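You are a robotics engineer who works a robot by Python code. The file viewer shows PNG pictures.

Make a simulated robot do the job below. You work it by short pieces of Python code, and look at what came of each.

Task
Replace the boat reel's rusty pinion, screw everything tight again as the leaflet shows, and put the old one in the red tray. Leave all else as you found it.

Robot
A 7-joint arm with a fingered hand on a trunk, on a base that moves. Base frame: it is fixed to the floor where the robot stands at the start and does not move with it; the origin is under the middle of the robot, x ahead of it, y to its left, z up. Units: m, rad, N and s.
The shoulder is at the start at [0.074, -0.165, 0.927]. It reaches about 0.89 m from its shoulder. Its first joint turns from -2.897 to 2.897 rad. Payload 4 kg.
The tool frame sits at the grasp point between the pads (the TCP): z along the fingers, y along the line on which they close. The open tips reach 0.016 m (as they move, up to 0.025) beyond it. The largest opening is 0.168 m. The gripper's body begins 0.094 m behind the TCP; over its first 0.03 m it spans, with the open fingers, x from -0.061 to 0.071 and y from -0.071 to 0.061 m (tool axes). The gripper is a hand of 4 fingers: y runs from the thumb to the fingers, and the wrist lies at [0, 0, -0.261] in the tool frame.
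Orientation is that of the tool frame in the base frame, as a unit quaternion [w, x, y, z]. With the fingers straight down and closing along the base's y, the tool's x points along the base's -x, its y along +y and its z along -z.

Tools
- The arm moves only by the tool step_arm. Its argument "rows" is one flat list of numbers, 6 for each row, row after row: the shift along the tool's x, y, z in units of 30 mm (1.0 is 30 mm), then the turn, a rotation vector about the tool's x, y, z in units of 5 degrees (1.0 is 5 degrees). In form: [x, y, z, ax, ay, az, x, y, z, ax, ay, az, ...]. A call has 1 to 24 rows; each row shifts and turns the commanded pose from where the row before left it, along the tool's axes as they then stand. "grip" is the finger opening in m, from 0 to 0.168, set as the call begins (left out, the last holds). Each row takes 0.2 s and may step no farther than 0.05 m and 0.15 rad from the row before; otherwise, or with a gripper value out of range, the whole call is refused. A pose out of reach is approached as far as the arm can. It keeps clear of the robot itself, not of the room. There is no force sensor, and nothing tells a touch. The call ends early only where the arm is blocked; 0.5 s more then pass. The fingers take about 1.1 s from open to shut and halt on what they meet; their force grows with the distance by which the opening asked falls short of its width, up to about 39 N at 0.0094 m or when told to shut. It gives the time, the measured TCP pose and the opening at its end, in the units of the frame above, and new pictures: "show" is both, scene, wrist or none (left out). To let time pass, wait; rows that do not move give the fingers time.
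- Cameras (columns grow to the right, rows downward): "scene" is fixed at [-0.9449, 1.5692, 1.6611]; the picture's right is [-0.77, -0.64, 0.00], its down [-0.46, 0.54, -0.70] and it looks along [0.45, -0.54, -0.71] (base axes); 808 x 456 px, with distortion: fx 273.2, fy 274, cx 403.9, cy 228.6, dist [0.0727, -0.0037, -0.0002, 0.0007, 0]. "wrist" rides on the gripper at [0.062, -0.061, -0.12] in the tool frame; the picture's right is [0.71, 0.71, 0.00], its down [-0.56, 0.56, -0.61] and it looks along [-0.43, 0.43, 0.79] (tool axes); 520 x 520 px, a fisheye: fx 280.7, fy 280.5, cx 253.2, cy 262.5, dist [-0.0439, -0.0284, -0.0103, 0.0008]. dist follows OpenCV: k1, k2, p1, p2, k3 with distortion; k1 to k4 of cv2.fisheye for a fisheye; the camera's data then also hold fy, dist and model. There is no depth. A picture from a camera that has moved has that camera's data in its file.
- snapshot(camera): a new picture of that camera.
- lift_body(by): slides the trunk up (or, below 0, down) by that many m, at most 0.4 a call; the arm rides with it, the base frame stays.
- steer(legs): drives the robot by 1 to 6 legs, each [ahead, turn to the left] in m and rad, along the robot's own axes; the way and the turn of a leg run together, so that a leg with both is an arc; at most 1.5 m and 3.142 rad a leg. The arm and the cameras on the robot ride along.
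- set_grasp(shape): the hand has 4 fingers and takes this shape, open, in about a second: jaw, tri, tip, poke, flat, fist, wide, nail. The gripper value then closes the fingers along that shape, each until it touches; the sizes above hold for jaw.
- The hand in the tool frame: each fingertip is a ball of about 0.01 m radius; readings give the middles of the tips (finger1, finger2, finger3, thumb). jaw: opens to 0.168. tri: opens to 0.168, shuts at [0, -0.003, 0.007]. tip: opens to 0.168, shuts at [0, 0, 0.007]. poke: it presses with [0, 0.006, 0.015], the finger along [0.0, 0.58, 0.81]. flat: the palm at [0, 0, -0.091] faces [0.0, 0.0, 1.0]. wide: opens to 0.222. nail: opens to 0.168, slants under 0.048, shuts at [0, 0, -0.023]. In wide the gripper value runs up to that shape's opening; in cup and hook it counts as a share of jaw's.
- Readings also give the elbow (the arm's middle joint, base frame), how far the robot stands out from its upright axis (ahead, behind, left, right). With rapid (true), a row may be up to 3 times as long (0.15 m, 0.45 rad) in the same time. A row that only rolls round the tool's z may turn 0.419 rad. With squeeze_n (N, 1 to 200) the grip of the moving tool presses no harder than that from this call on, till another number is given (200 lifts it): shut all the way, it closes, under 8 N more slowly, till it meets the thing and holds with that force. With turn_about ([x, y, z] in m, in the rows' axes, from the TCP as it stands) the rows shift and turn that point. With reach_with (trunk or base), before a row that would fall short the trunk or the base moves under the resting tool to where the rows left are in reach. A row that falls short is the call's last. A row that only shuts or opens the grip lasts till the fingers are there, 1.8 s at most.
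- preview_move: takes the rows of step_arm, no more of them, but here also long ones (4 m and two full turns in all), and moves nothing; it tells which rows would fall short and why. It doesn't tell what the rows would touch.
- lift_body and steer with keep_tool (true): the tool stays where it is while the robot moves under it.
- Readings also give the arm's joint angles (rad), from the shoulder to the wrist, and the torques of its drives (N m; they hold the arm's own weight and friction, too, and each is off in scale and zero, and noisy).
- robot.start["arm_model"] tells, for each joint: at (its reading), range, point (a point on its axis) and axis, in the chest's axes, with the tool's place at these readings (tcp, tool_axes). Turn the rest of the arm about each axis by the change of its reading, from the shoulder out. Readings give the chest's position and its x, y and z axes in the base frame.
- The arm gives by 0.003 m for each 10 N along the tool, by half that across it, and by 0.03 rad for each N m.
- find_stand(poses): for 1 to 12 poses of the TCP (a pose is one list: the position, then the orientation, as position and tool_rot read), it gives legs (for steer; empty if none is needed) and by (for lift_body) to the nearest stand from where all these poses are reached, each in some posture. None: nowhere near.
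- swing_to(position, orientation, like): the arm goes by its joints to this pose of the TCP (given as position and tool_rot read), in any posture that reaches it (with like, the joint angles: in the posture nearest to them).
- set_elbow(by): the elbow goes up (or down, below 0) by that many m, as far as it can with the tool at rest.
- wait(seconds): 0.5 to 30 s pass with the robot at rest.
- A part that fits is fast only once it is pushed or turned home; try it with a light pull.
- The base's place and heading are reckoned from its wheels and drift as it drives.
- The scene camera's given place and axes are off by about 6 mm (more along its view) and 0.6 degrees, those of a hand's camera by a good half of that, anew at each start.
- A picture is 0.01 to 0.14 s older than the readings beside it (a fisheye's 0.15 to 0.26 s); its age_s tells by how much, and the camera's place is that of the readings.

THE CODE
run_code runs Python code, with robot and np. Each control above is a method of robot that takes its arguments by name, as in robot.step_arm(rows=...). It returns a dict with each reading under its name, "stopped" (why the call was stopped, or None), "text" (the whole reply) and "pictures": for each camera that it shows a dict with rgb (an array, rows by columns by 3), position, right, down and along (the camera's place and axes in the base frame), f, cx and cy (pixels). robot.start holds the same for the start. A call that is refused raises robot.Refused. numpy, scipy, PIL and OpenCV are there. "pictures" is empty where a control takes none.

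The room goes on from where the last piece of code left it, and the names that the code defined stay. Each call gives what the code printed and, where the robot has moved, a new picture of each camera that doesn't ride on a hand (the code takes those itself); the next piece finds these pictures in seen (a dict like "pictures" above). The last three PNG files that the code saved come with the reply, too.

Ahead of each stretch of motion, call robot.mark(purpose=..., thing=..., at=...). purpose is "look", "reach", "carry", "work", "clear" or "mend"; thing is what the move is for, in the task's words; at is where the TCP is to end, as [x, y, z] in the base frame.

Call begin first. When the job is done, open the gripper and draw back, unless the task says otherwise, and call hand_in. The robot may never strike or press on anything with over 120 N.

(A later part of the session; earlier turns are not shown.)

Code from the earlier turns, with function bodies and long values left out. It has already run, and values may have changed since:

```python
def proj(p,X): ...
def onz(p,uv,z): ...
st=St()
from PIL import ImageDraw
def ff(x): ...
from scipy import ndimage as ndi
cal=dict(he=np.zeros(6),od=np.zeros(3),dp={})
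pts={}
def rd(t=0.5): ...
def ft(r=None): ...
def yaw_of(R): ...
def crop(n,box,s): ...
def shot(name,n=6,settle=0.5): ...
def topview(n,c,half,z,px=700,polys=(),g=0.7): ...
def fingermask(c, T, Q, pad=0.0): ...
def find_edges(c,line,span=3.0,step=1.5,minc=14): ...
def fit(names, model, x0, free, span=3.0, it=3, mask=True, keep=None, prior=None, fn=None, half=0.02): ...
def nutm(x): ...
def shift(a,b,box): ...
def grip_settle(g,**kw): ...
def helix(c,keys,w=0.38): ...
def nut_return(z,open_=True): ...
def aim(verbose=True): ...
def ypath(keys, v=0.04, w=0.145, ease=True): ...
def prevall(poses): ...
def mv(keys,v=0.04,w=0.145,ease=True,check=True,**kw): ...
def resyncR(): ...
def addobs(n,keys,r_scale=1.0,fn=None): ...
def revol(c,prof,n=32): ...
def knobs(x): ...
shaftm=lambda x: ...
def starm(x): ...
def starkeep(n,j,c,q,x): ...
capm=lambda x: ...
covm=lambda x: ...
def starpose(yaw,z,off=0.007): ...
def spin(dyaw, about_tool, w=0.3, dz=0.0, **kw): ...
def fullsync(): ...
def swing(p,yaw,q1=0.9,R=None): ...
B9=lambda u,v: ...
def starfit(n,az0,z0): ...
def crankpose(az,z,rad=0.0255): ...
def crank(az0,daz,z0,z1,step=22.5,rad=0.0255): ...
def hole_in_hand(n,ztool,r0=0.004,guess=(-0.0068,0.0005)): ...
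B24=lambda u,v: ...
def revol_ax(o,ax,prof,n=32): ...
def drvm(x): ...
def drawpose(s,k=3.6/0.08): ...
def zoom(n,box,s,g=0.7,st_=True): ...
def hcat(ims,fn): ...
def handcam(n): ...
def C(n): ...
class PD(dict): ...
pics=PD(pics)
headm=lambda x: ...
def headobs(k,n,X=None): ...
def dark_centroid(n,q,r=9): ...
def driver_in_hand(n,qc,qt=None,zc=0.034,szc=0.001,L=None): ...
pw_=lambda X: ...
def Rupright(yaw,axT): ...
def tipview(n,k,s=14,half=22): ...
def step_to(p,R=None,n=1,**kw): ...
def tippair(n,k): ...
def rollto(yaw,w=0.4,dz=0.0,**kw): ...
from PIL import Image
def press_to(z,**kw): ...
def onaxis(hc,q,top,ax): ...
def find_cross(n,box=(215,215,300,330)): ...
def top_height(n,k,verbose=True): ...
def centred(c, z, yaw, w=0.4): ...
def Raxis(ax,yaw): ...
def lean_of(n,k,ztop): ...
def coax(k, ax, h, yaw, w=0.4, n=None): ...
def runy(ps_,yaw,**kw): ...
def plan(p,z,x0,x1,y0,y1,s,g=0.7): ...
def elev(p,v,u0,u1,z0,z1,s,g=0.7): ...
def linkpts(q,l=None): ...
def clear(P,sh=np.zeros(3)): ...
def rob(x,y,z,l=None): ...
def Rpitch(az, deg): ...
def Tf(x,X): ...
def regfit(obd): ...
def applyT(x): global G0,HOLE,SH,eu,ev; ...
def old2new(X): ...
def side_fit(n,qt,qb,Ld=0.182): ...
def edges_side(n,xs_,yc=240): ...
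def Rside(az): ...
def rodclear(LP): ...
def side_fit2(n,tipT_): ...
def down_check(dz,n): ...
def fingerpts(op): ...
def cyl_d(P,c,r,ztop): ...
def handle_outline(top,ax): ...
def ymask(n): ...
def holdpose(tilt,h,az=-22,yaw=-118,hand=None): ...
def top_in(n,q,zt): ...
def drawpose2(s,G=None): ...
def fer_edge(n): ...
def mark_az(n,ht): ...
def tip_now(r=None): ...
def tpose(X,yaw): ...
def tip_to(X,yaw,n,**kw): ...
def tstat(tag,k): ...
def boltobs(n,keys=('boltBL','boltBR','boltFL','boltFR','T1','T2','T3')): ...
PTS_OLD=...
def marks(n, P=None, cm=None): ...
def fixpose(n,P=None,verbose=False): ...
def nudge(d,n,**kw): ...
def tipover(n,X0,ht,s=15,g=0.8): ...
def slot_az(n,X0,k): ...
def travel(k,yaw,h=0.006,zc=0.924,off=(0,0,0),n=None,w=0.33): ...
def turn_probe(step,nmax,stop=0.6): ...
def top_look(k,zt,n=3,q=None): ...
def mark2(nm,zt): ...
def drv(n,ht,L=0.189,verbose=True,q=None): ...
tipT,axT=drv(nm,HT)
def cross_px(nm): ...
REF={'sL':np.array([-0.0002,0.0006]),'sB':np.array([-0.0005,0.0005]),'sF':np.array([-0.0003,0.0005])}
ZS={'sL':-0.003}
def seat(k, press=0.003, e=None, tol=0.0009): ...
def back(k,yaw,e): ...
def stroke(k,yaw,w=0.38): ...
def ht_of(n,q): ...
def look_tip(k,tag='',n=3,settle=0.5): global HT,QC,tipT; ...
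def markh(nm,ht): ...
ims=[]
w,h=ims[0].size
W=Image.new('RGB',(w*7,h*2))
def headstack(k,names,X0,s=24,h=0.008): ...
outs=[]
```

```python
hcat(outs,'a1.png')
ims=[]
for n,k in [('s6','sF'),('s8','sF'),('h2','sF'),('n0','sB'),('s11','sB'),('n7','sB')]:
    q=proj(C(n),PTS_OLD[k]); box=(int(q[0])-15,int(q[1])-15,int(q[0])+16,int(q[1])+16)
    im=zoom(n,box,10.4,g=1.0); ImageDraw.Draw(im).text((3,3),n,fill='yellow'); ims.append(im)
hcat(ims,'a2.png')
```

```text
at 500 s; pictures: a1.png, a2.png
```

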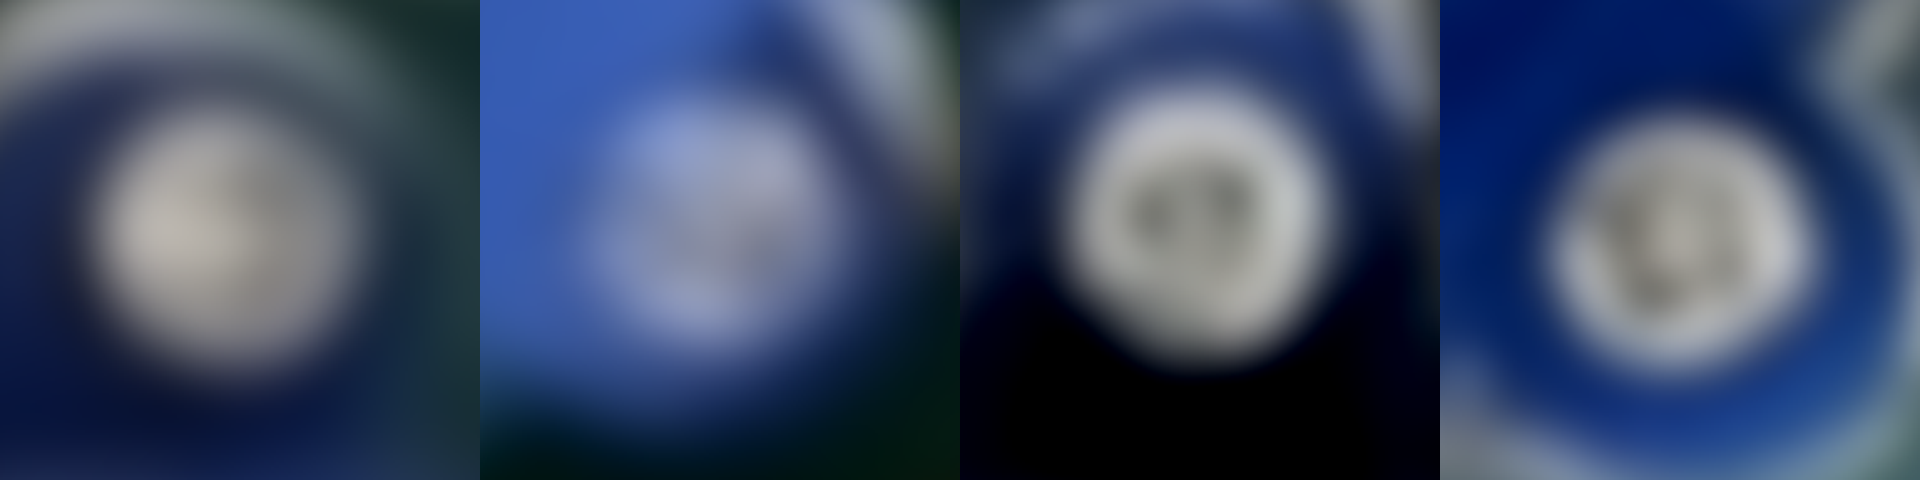

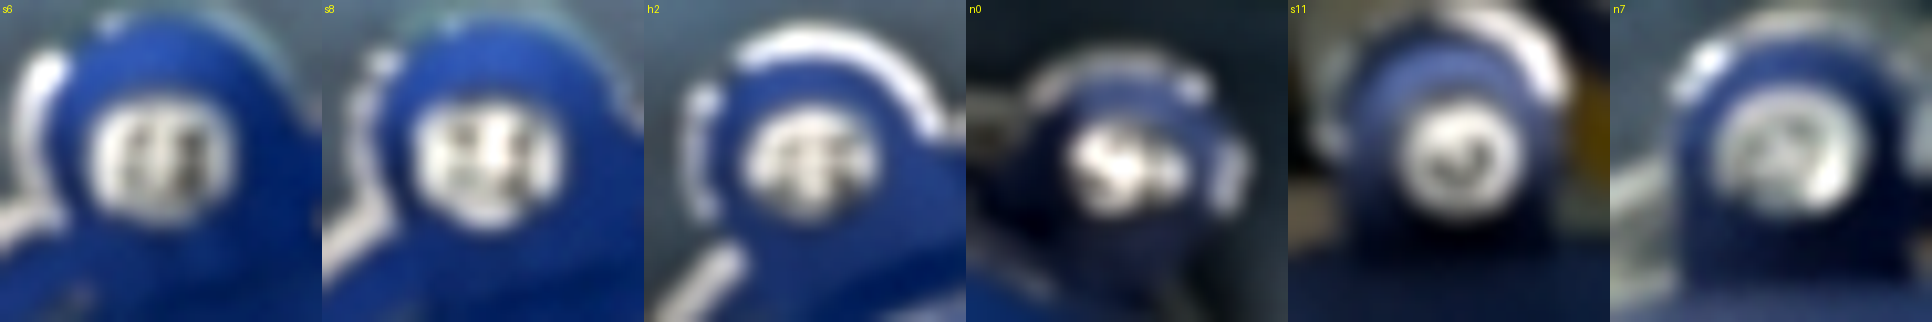

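```python
def tq(n=6):
    T=[]
    for i in range(n):
        r=robot.snapshot(camera='wrist')
        if 'joint torques' not in r: r=rd(0.5)
        T.append(r['joint torques'])
    return np.round(np.mean(T,0),3),np.round(np.std(T,0)[6],3)
r=robot.snapshot(camera='wrist'); print(list(r.keys()))
robot.mark(purpose='work',thing='left cover screw',at=[0.4727,0.0123,1.04])
print(tq(6))
nudge([0,0,0.0045],2); e=look_tip('sL','unpress'); print(st.last['joint torques'])
nudge([0,0,0.004],2); e=look_tip('sL','lift4'); print(st.last['joint torques'])
nudge([0,0,0.004],2); e=look_tip('sL','lift8'); print(st.last['joint torques'])
hcat([tipover('k%d'%i,pts['sL'],pics['k%d'%i]['ht']) for i in (29,30,31,32)],'a1.png')
```

```text
['stopped', 'text', 'taken', 'pictures']
(array([-0.082,  0.008, -3.522, -3.698, -0.067, -0.137, -0.003]), np.float64(0.015))
k30 unpress t504.1 y140 tip[ 0.1  0.4 -1.7] cmd[ 0.2  1.3 -2. ] m2 ih[0.1 1. ] ht42.9 x[254.6 303.8] mk-25 r[20 20 20 21] tq7 0.01
[-0.01, 0.13, -7.15, -6.35, -0.03, -0.07, 0.01]
k31 lift4 t505.6 y140 tip[-0.3  1.8  3.2] cmd[0.1 1.7 1.9] m3 ih[-0.3  0.6] ht42.8 x[255.1 303.6] mk-25 r[20 20 20 21] tq7 -0.01
[0.2, 0.15, -7.53, -6.49, -0.05, -0.07, -0.01]
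k32 lift8 t507.0 y140 tip[0.7 1.1 7.1] cmd[0.1 1.9 5.9] m3 ih[-0.3  0.6] ht42.8 x[255.1 303.6] mk-25 r[20 20 20 21] tq7 -0.03
[-0.03, 0.15, -7.37, -6.71, -0.01, -0.05, -0.03]
at 507 s; pictures: scene, a1.png
```

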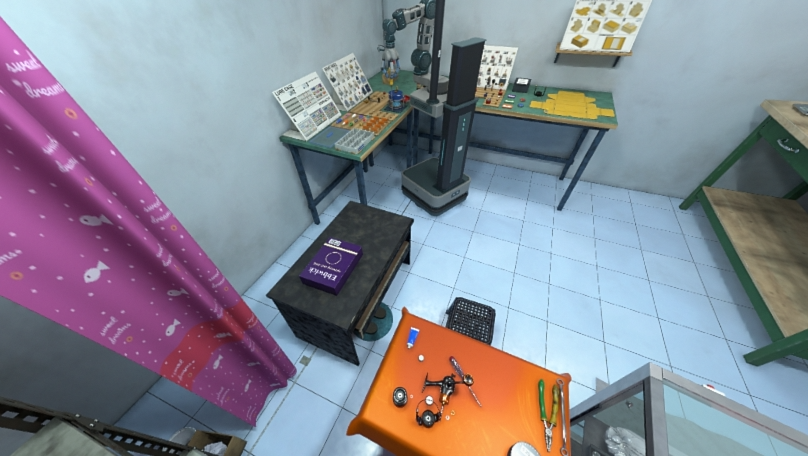

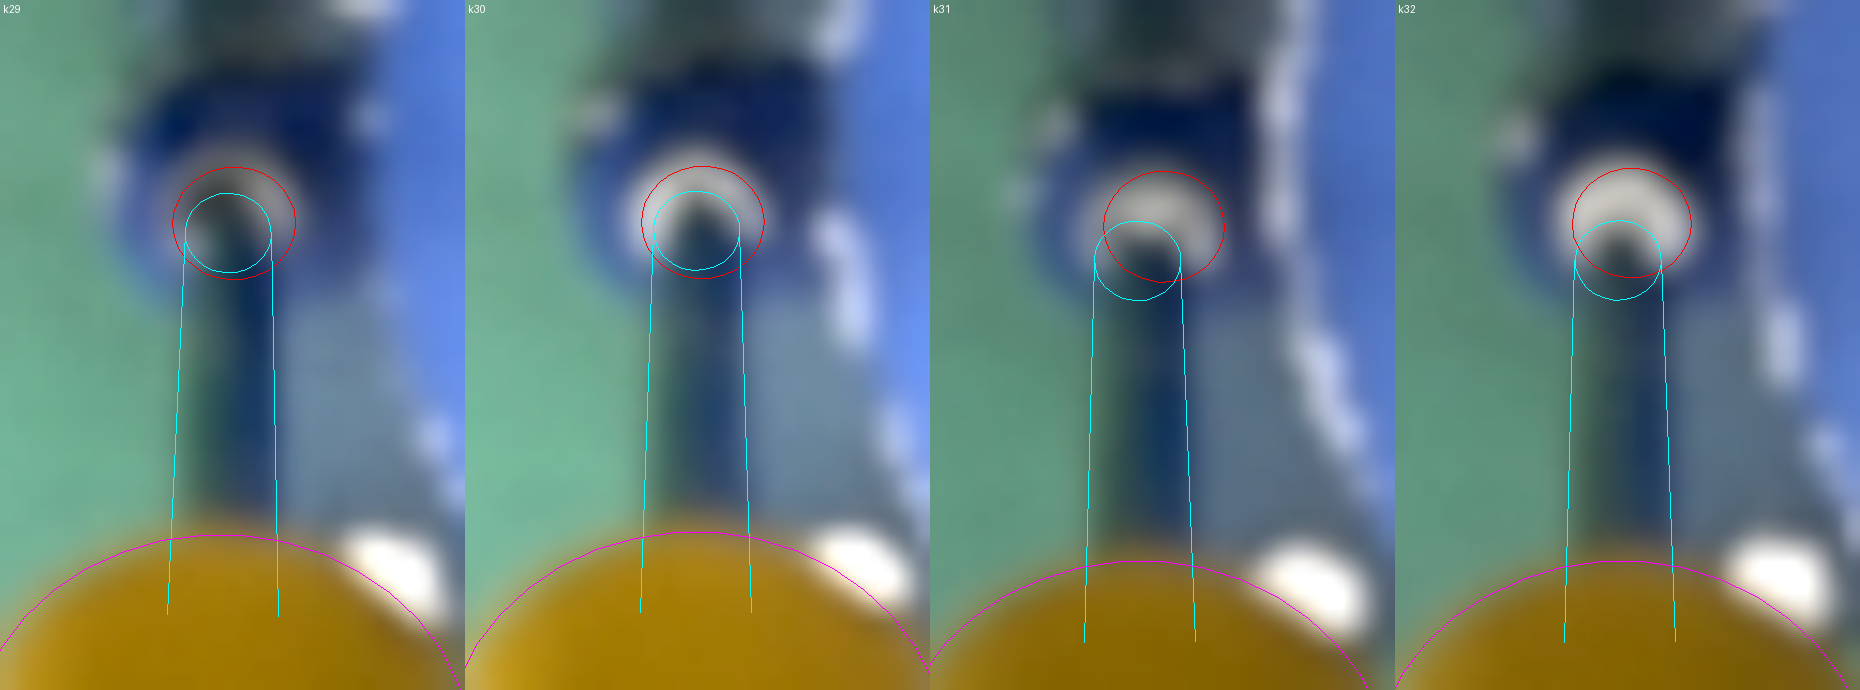

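```python
r=spin(-170-st.yaw,[tipT[0],tipT[1],0],w=0.38); print(r['joint angles'])
e=look_tip('sL','hover')
hcat([tipover('k%d'%i,pts['sL'],pics['k%d'%i]['ht']) for i in (19,27,32,33)],'a1.png')
```

```text
[-0.853, -0.159, -0.586, 2.417, 0.016, 1.314, 2.213]
k33 hover t511.4 y-170 tip[0.9 1.9 5.8] cmd[0.2 2.6 5.8] m5 ih[ 0.2 -0.5] ht42.8 x[255.6 304.2] mk25 r[20 20 20 21] tq7 -0.02
Traceback (most recent call last):
  File "code203", line 3, in <module>
    hcat([tipover('k%d'%i,pts['sL'],pics['k%d'%i]['ht']) for i in (19,27,32,33)],'a1.png')
                                    ~~~~~~~~~~~~~^^^^^^
KeyError: 'ht'
at 511 s; pictures: scene
```

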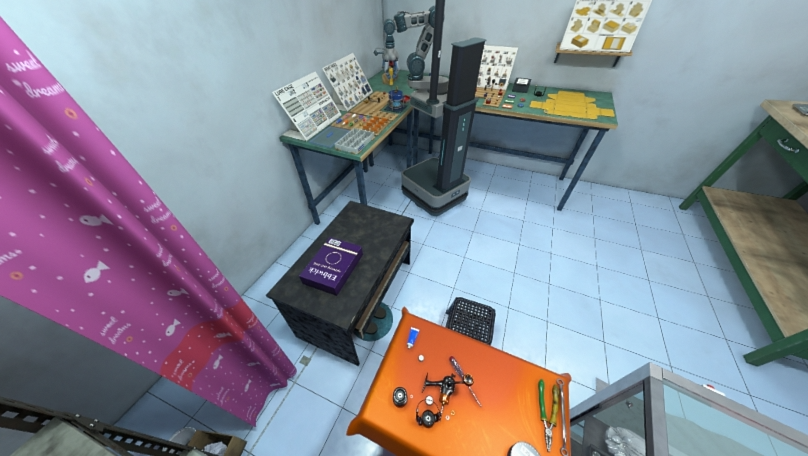

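```python
robot.mark(purpose='work',thing='left cover screw',at=[0.4727,0.0123,1.03])
e=seat('sL',press=0.003,e=e)
if e is not None:
    nudge([0,0,-0.0045],2); e=look_tip('sL','press'); print(st.last['joint torques'])
    turn_probe(12,9)
    e=look_tip('sL','turned')
```

```text
k34 hover2 t512.8 y-170 tip[-0.9 -0.4  5.5] cmd[-0.6  1.7  5.8] m5 ih[ 0.2 -0.4] ht42.8 x[255.6 304.2] mk25 r[20 20 20 21] tq7 -0.01
k35 seat t514.7 y-170 tip[ 0.1  0.8 -2. ] cmd[ 0.1  2.1 -4.6] m5 ih[0.1 0.6] ht42.9 x[255.1 303.9] mk25 r[20 20 20 21] tq7 0.0
k36 press t516.2 y-170 tip[ 0.   0.7 -2.3] cmd[-0.6  2.7 -8.8] m5 ih[-0.4  0.7] ht43.0 x[255.3 304. ] mk26 r[20 20 20 21] tq7 0.02
[0.04, -0.1, 2.05, -2.27, -0.09, -0.1, 0.02]
-158 z 1.0301 rz -0.32 tq7 -0.03 tq1 [0.26, -0.05] tq4 -2.18 twist 0.6
-146 z 1.0302 rz -0.28 tq7 -0.04 tq1 [0.62, -0.37] tq4 -1.86 twist 0.6
-134 z 1.0302 rz -0.72 tq7 0.0 tq1 [0.54, 0.58] tq4 -2.22 twist 0.6
-122 z 1.0302 rz -0.36 tq7 -0.05 tq1 [0.79, -0.28] tq4 -2.2 twist 0.6
-110 z 1.0302 rz -0.2 tq7 -0.07 tq1 [0.68, 0.9] tq4 -2.47 twist 0.6
-98 z 1.0302 rz -0.35 tq7 -0.02 tq1 [0.53, -0.47] tq4 -1.14 twist 0.6
-86 z 1.0307 rz -0.51 tq7 0.02 tq1 [0.67, 0.54] tq4 -1.82 twist 0.6
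-74 z 1.0307 rz -0.31 tq7 0.02 tq1 [0.85, -0.55] tq4 -2.14 twist 0.6
-62 z 1.0311 rz -0.16 tq7 0.02 tq1 [0.21, 0.45] tq4 -1.8 twist 0.6
k37 turned t524.3 y-62 tip[-1.5  0.7 -1.7] cmd[-2.   1.8 -8.6] m2 ih[-0.5 -2.2] ht43.3 x[257.9 305.7] mk44 r[20 20 20 21] tq7 0.0
at 524 s; pictures: scene
```

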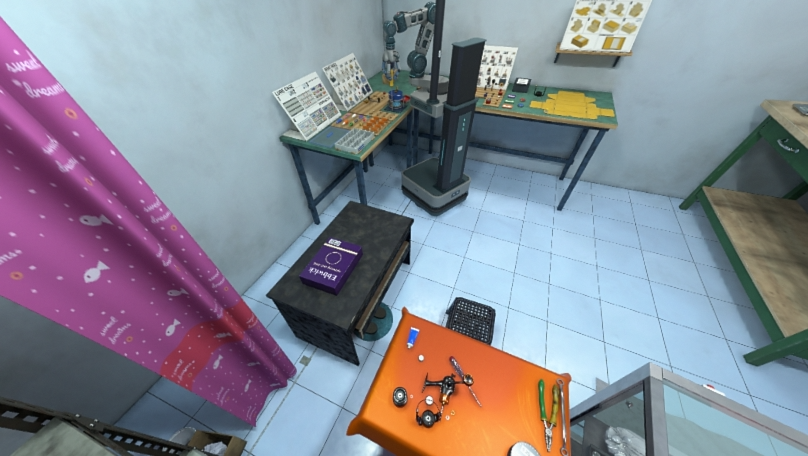

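```python
turn_probe(40.4,5)
e=look_tip('sL','turned'); print(st.last['joint torques'],st.last['joint angles'])
hcat([tipover('k%d'%i,pts['sL'],pics['k%d'%i]['ht']) for i in (33,35,37,38)],'a1.png')
```

```text
-22 z 1.0306 rz -0.41 tq7 -0.05 tq1 [0.01, -0.58] tq4 -1.54 twist 0.6
19 z 1.0302 rz -0.5 tq7 -0.08 tq1 [0.0, -0.58] tq4 -1.43 twist 0.6
59 z 1.0305 rz -0.38 tq7 0.02 tq1 [-0.86, -0.62] tq4 -2.0 twist 0.6
100 z 1.0304 rz -0.59 tq7 0.03 tq1 [-0.9, -0.68] tq4 -1.73 twist 0.6
140 z 1.03 rz -0.5 tq7 -0.04 tq1 [0.46, -0.23] tq4 -1.23 twist 0.6
k38 turned t529.8 y140 tip[ 0.1  0.4 -1.8] cmd[-1.8  1.5 -8.4] m2 ih[ 0.2 -1.1] ht43.7 x[256.1 306.3] mk-25 r[20 20 20 21] tq7 -0.02
[-0.05, -0.28, -0.69, -1.66, -0.22, -0.06, -0.02] [-0.171, -1.255, -0.288, 2.231, 0.014, 1.199, -2.773]
at 530 s; pictures: scene, a1.png
```

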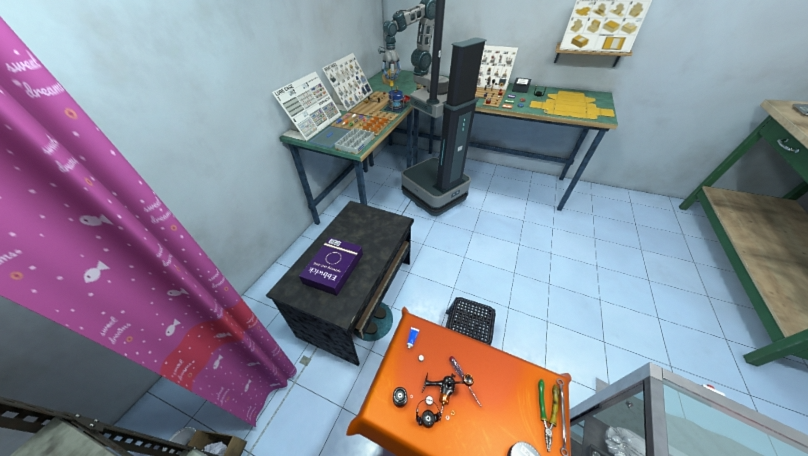

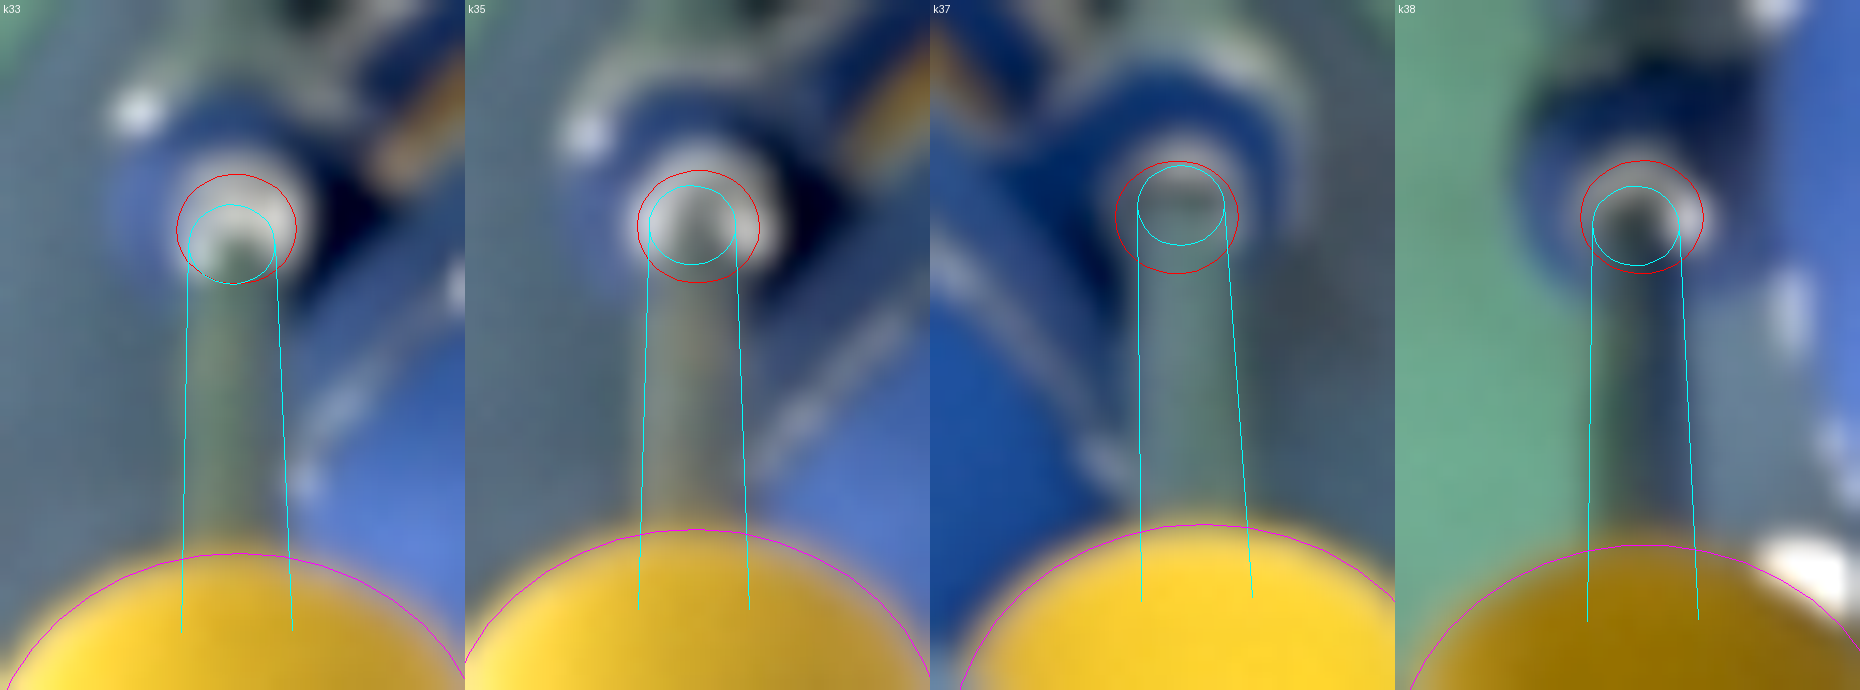

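```python
for n in sorted(pics):
    if n.startswith('sc') or n=='start': continue
    try:
        c=C(n); X=np.array([0.9435,-0.503,0.97]); q=proj(c,X); d=X-c['position']; ang=np.degrees(np.arccos(d@c['along']/np.linalg.norm(d)))
        if ang<58 and np.linalg.norm(d)<0.55: print(n,np.round(q),round(np.linalg.norm(d),2),round(ang))
    except Exception as e: pass
ims=[Image.fromarray(pics[n]['rgb'].astype(np.uint8)).resize((975,975),Image.LANCZOS) for n in ['a1','b1','c2','c3']]
W=Image.new('RGB',(1950,1950))
for i,im in enumerate(ims): W.paste(im,((i%2)*975,(i//2)*975))
W.save('a1.png')
```

```text
c1 [ 20. 366.] 0.5 56
d1 [119. 230.] 0.28 29
d2 [167. 199.] 0.21 22
d3 [129. 271.] 0.17 26
d4 [165. 205.] 0.23 22
g1 [458. 266.] 0.47 43
g10 [267. 350.] 0.2 18
g2 [192. 266.] 0.24 12
g3 [199. 265.] 0.23 11
g4 [200. 267.] 0.24 11
g5 [274. 267.] 0.23 4
g6 [264. 226.] 0.28 8
g7 [256. 277.] 0.26 3
g8 [266. 348.] 0.21 18
g9 [268. 350.] 0.21 18
n14 [125. 483.] 0.44 56
at 530 s; pictures: a1.png
```

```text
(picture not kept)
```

```python
ims=[Image.fromarray(pics[n]['rgb'].astype(np.uint8)[60:360,40:400]).resize((960,800),Image.LANCZOS) for n in ['d1','d2','d3','d4']]
W=Image.new('RGB',(1920,1600))
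for i,im in enumerate(ims): W.paste(im,((i%2)*960,(i//2)*800))
W.save('a1.png')
ims=[Image.fromarray(pics[n]['rgb'].astype(np.uint8)[60:360,80:440]).resize((640,533),Image.LANCZOS) for n in ['g2','g3','g6','g7','f5','f6','f7','f8','f9']]
W=Image.new('RGB',(1920,1600))
for i,im in enumerate(ims): W.paste(im,((i%3)*640,(i//3)*533))
W.save('a2.png')
```

```text
at 530 s; pictures: a1.png, a2.png
```

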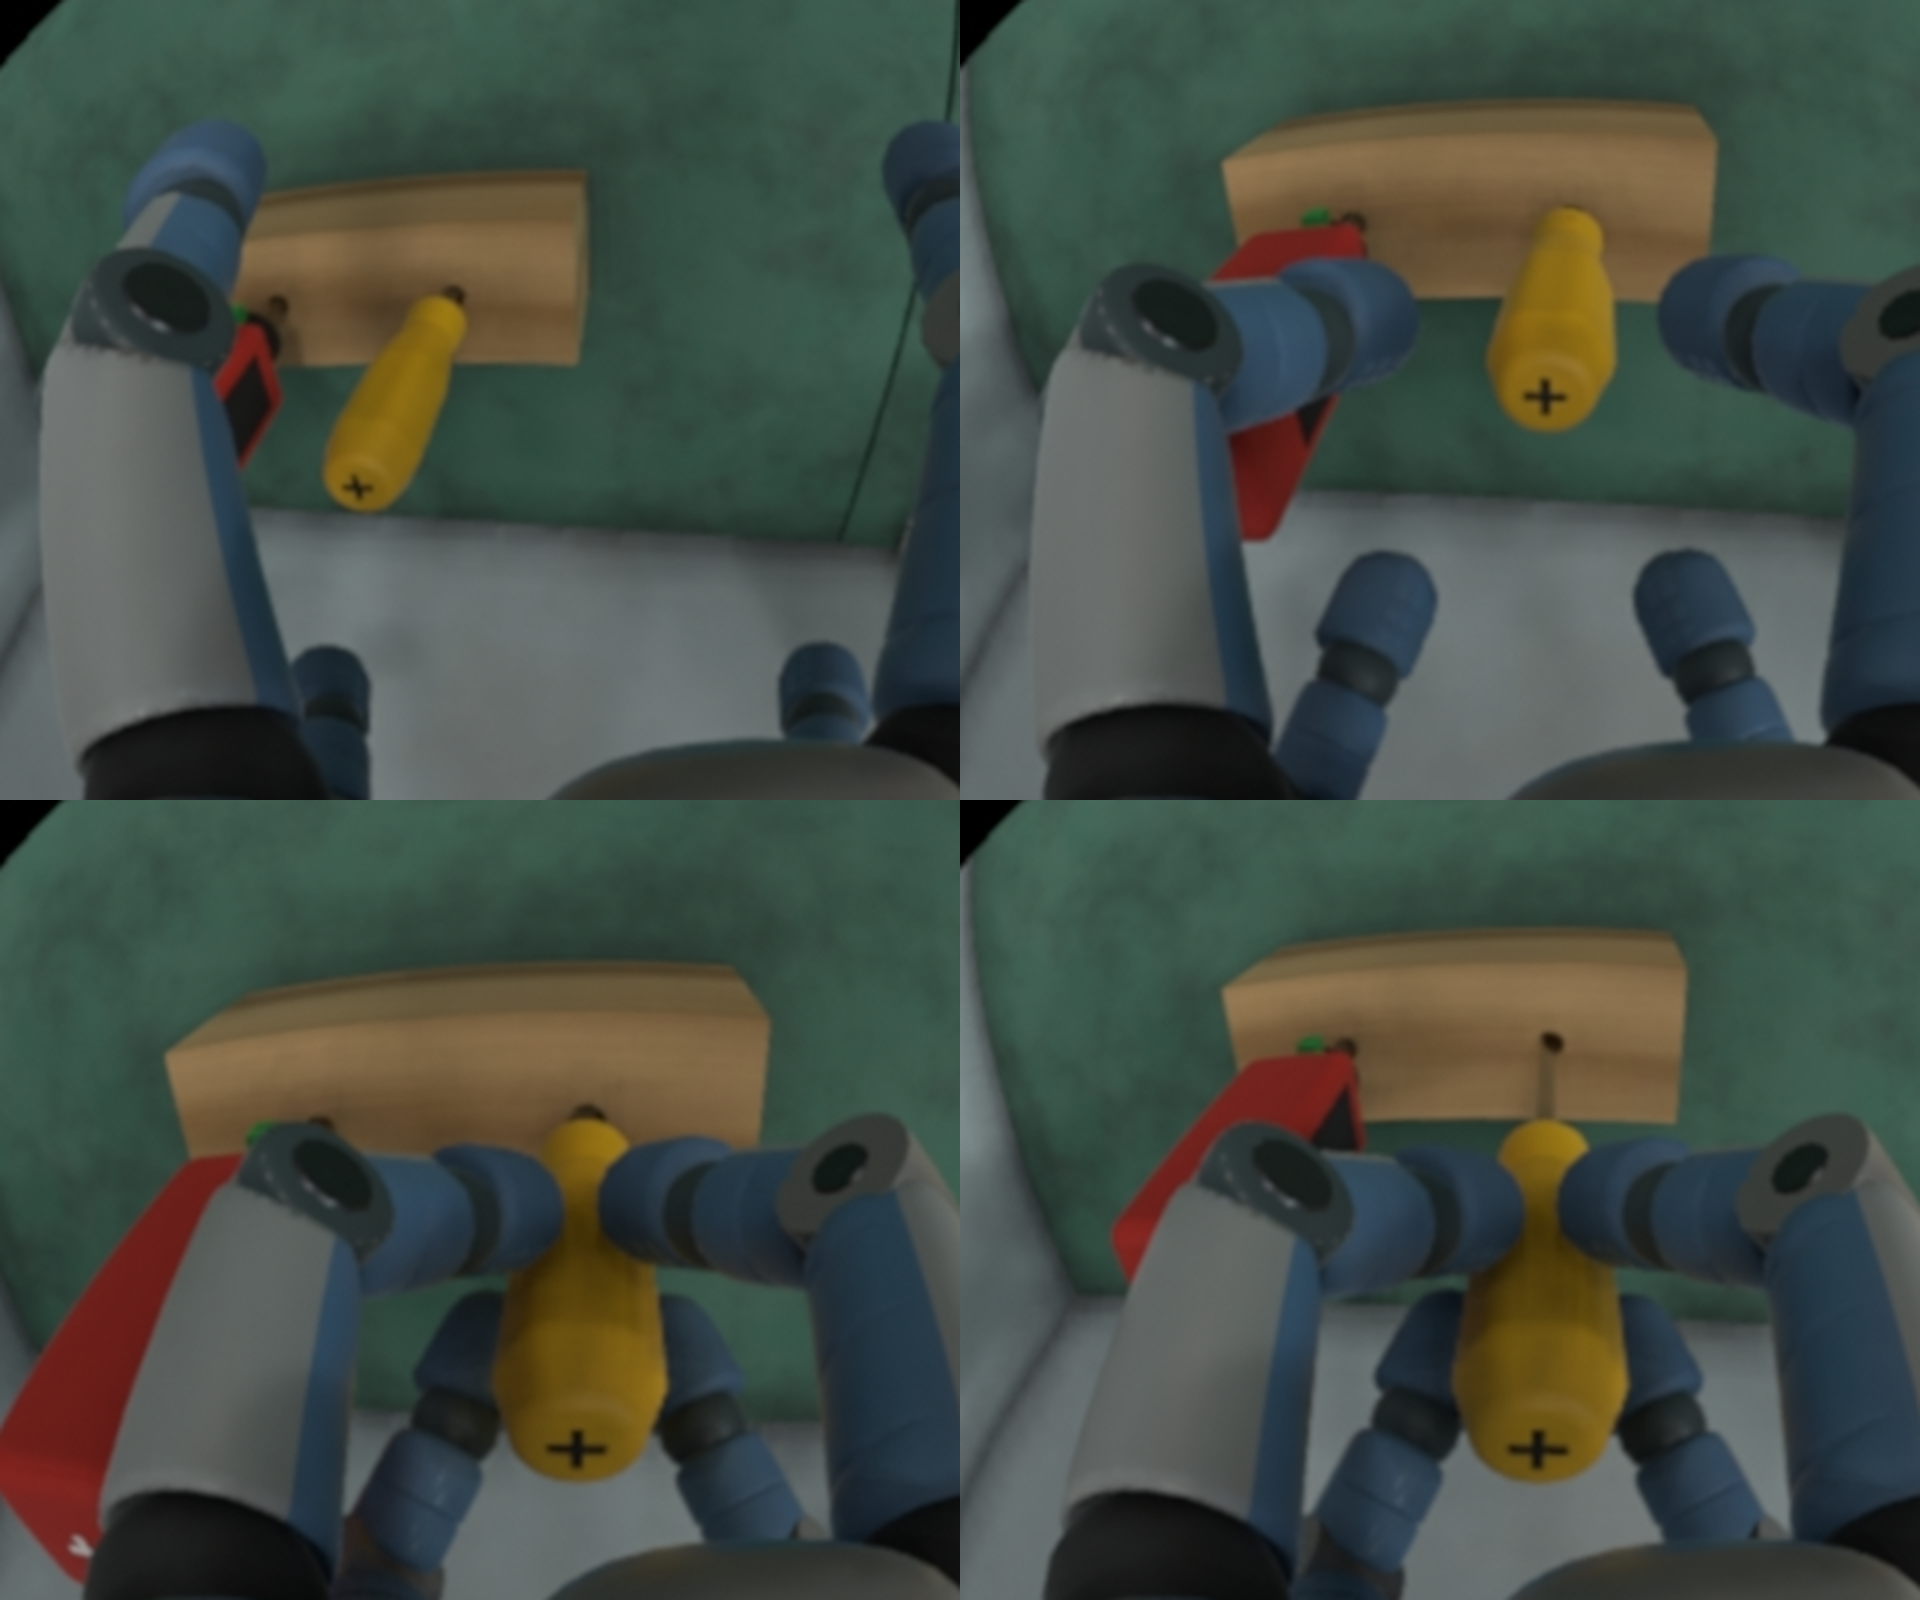

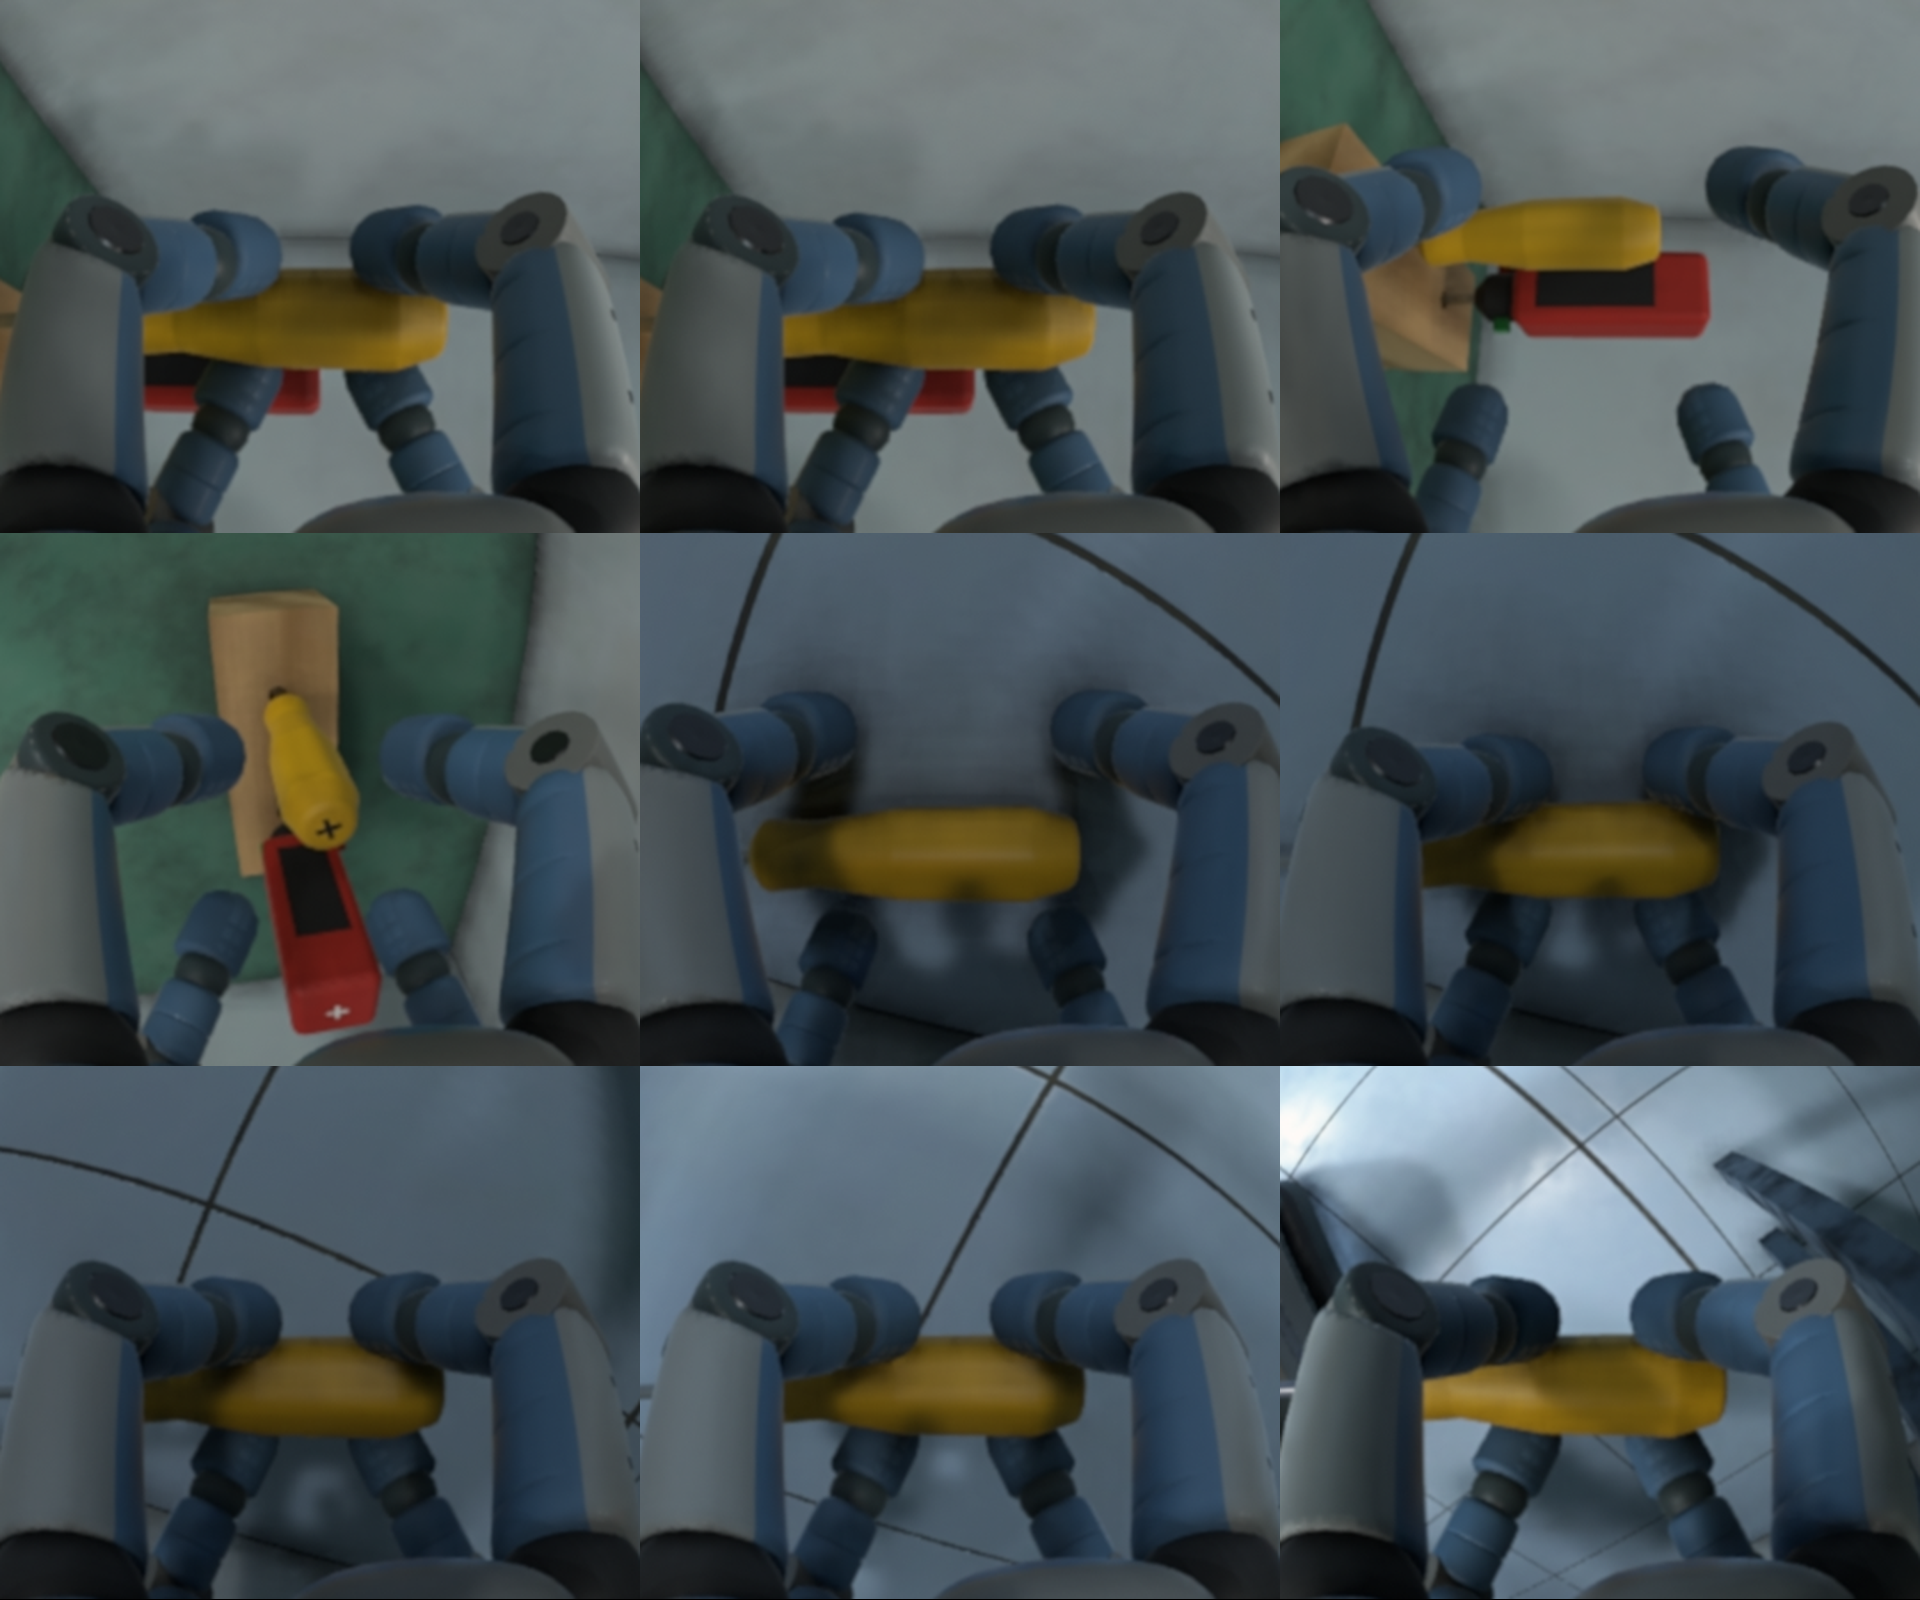

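```python
def back2(k,yaw,h=0.0085):
    up=ZS[k]+h-(st.p+st.R@tipT-pts[k])[2]
    nudge([0,0,up],3); spin(yaw-st.yaw,[tipT[0],tipT[1],0],w=0.38)
LOG=[]
def cycle(k,y0=-170,y1=140,press=0.004):
    back2(k,y0); e=seat(k,press=press)
    if e is None: return None
    stroke(k,y1); e2=look_tip(k,'end'); ZS[k]=0.5*ZS[k]+0.5*e2[2] if abs(e2[2]-ZS[k])<0.0004 else e2[2]; LOG.append((k,round(e[2]*1000,1),round(e2[2]*1000,1))); return e2
robot.mark(purpose='work',thing='left cover screw',at=[0.4727,0.0123,1.03])
for i in range(3):
    if cycle('sL') is None: break
print(LOG)
```

```text
k39 hover t534.9 y-170 tip[-2.7 -2.3  6.5] cmd[-2.4  1.3  6.8] m5 ih[-1.2 -1. ] ht43.7 x[257.2 304.3] mk26 r[21 20 20 21] tq7 -0.04
k40 hover2 t536.1 y-170 tip[0.1 1.3 7.1] cmd[-0.6  4.1  6.9] m5 ih[-1.3 -1.3] ht43.7 x[257.4 304.4] mk26 r[21 20 20 21] tq7 -0.02
k41 seat t537.9 y-170 tip[ 0.1  0.5 -0.7] cmd[-1.1  3.  -5.9] m5 ih[-1.7 -0.5] ht44.0 x[257.4 304.5] mk26 r[21 20 20 21] tq7 -0.02
k42 end t542.0 y140 tip[ 0.1  0.8 -0.4] cmd[-1.2  2.3 -5.8] m2 ih[-0.8  0.2] ht44.0 x[255.9 305.5] mk-25 r[20 20 20 21] tq7 -0.01
k43 hover t547.3 y-170 tip[-1.3  2.   7.5] cmd[-1.4  2.9  8.1] m5 ih[-1.3 -1.2] ht43.8 x[257.4 304.9] mk25 r[21 20 20 21] tq7 -0.04
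k44 hover2 t548.6 y-170 tip[-0.4  0.1  8.2] cmd[-0.4  1.7  8.1] m5 ih[-1. -1.] ht43.8 x[257.  304.9] mk26 r[21 20 20 21] tq7 -0.02
k45 seat t550.2 y-170 tip[ 0.4  0.7 -0.4] cmd[-0.8  2.1 -4.5] m5 ih[-2.  -1.1] ht43.9 x[257.8 305. ] mk26 r[21 20 20 21] tq7 -0.01
k46 end t554.2 y140 tip[-0.5  0.6 -0.3] cmd[-1.2  1.7 -4.3] m2 ih[-1.7 -0.1] ht44.3 x[256.5 305.5] mk-25 r[21 20 20 21] tq7 0.02
k47 hover t559.3 y-170 tip[0.5 0.4 7.7] cmd[-0.7  2.   8. ] m5 ih[-0.9 -0.8] ht43.8 x[256.7 305.3] mk25 r[21 20 20 21] tq7 -0.05
k48 seat t560.9 y-170 tip[-0.4  0.5 -0.7] cmd[-1.4  2.  -4. ] m5 ih[-1.3 -0.3] ht44.0 x[256.7 305.3] mk25 r[21 20 20 21] tq7 0.02
k49 end t564.9 y140 tip[-0.5  0.6 -0.2] cmd[-1.7  1.7 -3.8] m2 ih[-1.4  0.2] ht44.4 x[255.9 305.8] mk-26 r[21 20 20 21] tq7 0.0
[('sL', np.float64(-0.7), np.float64(-0.4)), ('sL', np.float64(-0.4), np.float64(-0.3)), ('sL', np.float64(-0.7), np.float64(-0.2))]
at 565 s; pictures: scene
```

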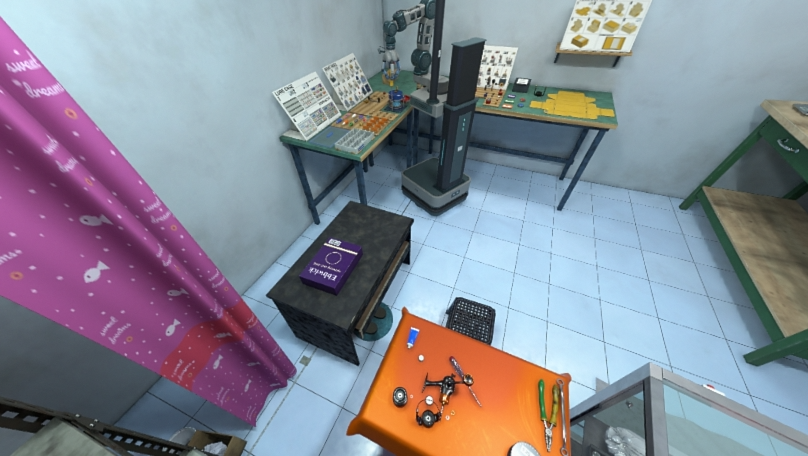

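```python
for i in range(28,50):
    n='k%d'%i; p=pics[n]; l=p['last']; dp=cal['dp'].get(n,np.zeros(6))
    print(n,l['clock'],'pos',l['position'],'cmdz %.4f'%p['cmd'][0][2],'qc',np.round(p.get('qc',[0,0]),1),'ht',np.round(p.get('ht',0)*1000,1),'dp',np.round(dp[:3],1),'tq',l['joint torques'][2:4])
ims=[]
for n in ['k33','k34','k35','k36','k39','k40','k41','k43','k44','k45','k47','k48','k42','k49']:
    q=proj(C(n),pts['sL']); box=(int(q[0])-13,int(q[1])-14,int(q[0])+14,int(q[1])+26)
    im=zoom(n,box,10.4,g=0.75); d=ImageDraw.Draw(im); d.text((3,3),n,fill='yellow'); qq=(q+.5-box[:2])*10.4; d.ellipse([qq[0]-2,qq[1]-2,qq[0]+2,qq[1]+2],fill='red'); ims.append(im)
w,h=ims[0].size; W=Image.new('RGB',(w*7,h*2))
for i,im in enumerate(ims): W.paste(im,((i%7)*w,(i//7)*h))
W.save('a1.png')
```

```text
k28 495.4 pos [0.4718, 0.0117, 1.0302] cmdz 1.0261 qc [255.1 304.1] ht 43.1 dp [ 1.2 -0.8  0.1] tq [0.66, -3.52]
k29 499.6 pos [0.4727, 0.0123, 1.0304] cmdz 1.0261 qc [253.7 304.1] ht 43.1 dp [ 0.7 -0.7 -0. ] tq [-3.62, -3.57]
k30 504.1 pos [0.4731, 0.0118, 1.0308] cmdz 1.0306 qc [254.6 303.8] ht 43.0 dp [ 0.4 -0.7 -0.2] tq [-7.15, -6.35]
k31 505.6 pos [0.4728, 0.0127, 1.0347] cmdz 1.0346 qc [255.1 303.6] ht 42.9 dp [ 0.6 -0.5  0.9] tq [-7.53, -6.49]
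k32 507.0 pos [0.4729, 0.0126, 1.0383] cmdz 1.0386 qc [255.1 303.6] ht 42.9 dp [ 1.1 -0.6  1.1] tq [-7.37, -6.71]
k33 511.4 pos [0.4747, 0.0129, 1.0396] cmdz 1.0386 qc [255.6 304.2] ht 42.8 dp [-0.2 -1.3 -0.8] tq [-2.15, -6.66]
k34 512.8 pos [0.4712, 0.0107, 1.0378] cmdz 1.0386 qc [255.6 304.2] ht 42.8 dp [ 0.5 -0.9  0.6] tq [-1.82, -6.7]
k35 514.7 pos [0.4734, 0.0135, 1.0306] cmdz 1.0282 qc [255.1 303.9] ht 42.8 dp [-0. -2. -0.] tq [-0.76, -4.78]
k36 516.2 pos [0.4736, 0.0133, 1.0302] cmdz 1.0238 qc [255.3 304. ] ht 42.9 dp [ 0.1 -1.9 -0. ] tq [2.05, -2.27]
k37 524.3 pos [0.4717, 0.0137, 1.0311] cmdz 1.0238 qc [257.9 305.7] ht 43.1 dp [ 1.2 -1.6  0. ] tq [1.88, -1.56]
k38 529.8 pos [0.4719, 0.0105, 1.03] cmdz 1.0238 qc [256.1 306.3] ht 43.3 dp [ 0.2 -0.4  0.2] tq [-0.69, -1.66]
k39 534.9 pos [0.4724, 0.0101, 1.0396] cmdz 1.0389 qc [257.2 304.3] ht 43.5 dp [-0.2 -2.  -0.4] tq [-1.78, -6.61]
k40 536.1 pos [0.4753, 0.0123, 1.0393] cmdz 1.0389 qc [257.4 304.4] ht 43.6 dp [-0.3 -1.6 -0. ] tq [-2.38, -6.79]
k41 537.9 pos [0.4743, 0.0121, 1.0307] cmdz 1.0259 qc [257.4 304.5] ht 43.7 dp [ 0.4 -1.6  0. ] tq [1.49, -2.74]
k42 542.0 pos [0.4728, 0.0115, 1.0309] cmdz 1.0259 qc [255.9 305.5] ht 43.8 dp [ 0.9 -0.9  0. ] tq [-2.35, -3.0]
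k43 547.3 pos [0.474, 0.0123, 1.0398] cmdz 1.0398 qc [257.4 304.9] ht 43.8 dp [-0.2 -1.7 -0.5] tq [-2.13, -6.62]
k44 548.6 pos [0.4734, 0.0117, 1.04] cmdz 1.0398 qc [257.  304.9] ht 43.8 dp [ 0.8 -1.4 -0.1] tq [-1.92, -6.75]
k45 550.2 pos [0.4755, 0.0106, 1.0324] cmdz 1.0272 qc [257.8 305. ] ht 43.8 dp [ 0.4 -1.  -0.6] tq [0.3, -3.99]
k46 554.2 pos [0.4724, 0.0093, 1.0313] cmdz 1.0272 qc [256.5 305.5] ht 44.0 dp [ 0.8 -0.3  0. ] tq [-4.23, -4.14]
k47 559.3 pos [0.473, 0.0107, 1.0394] cmdz 1.0397 qc [256.7 305.3] ht 43.9 dp [ 1.4 -1.1 -0.2] tq [-1.51, -6.71]
k48 560.9 pos [0.473, 0.0107, 1.0316] cmdz 1.0276 qc [256.7 305.3] ht 44.0 dp [ 0.5 -0.7 -0.6] tq [0.43, -4.0]
k49 564.9 pos [0.4722, 0.0107, 1.0314] cmdz 1.0276 qc [255.9 305.8] ht 44.2 dp [ 0.8 -1.1 -0. ] tq [-4.44, -4.43]
at 565 s; pictures: a1.png
```

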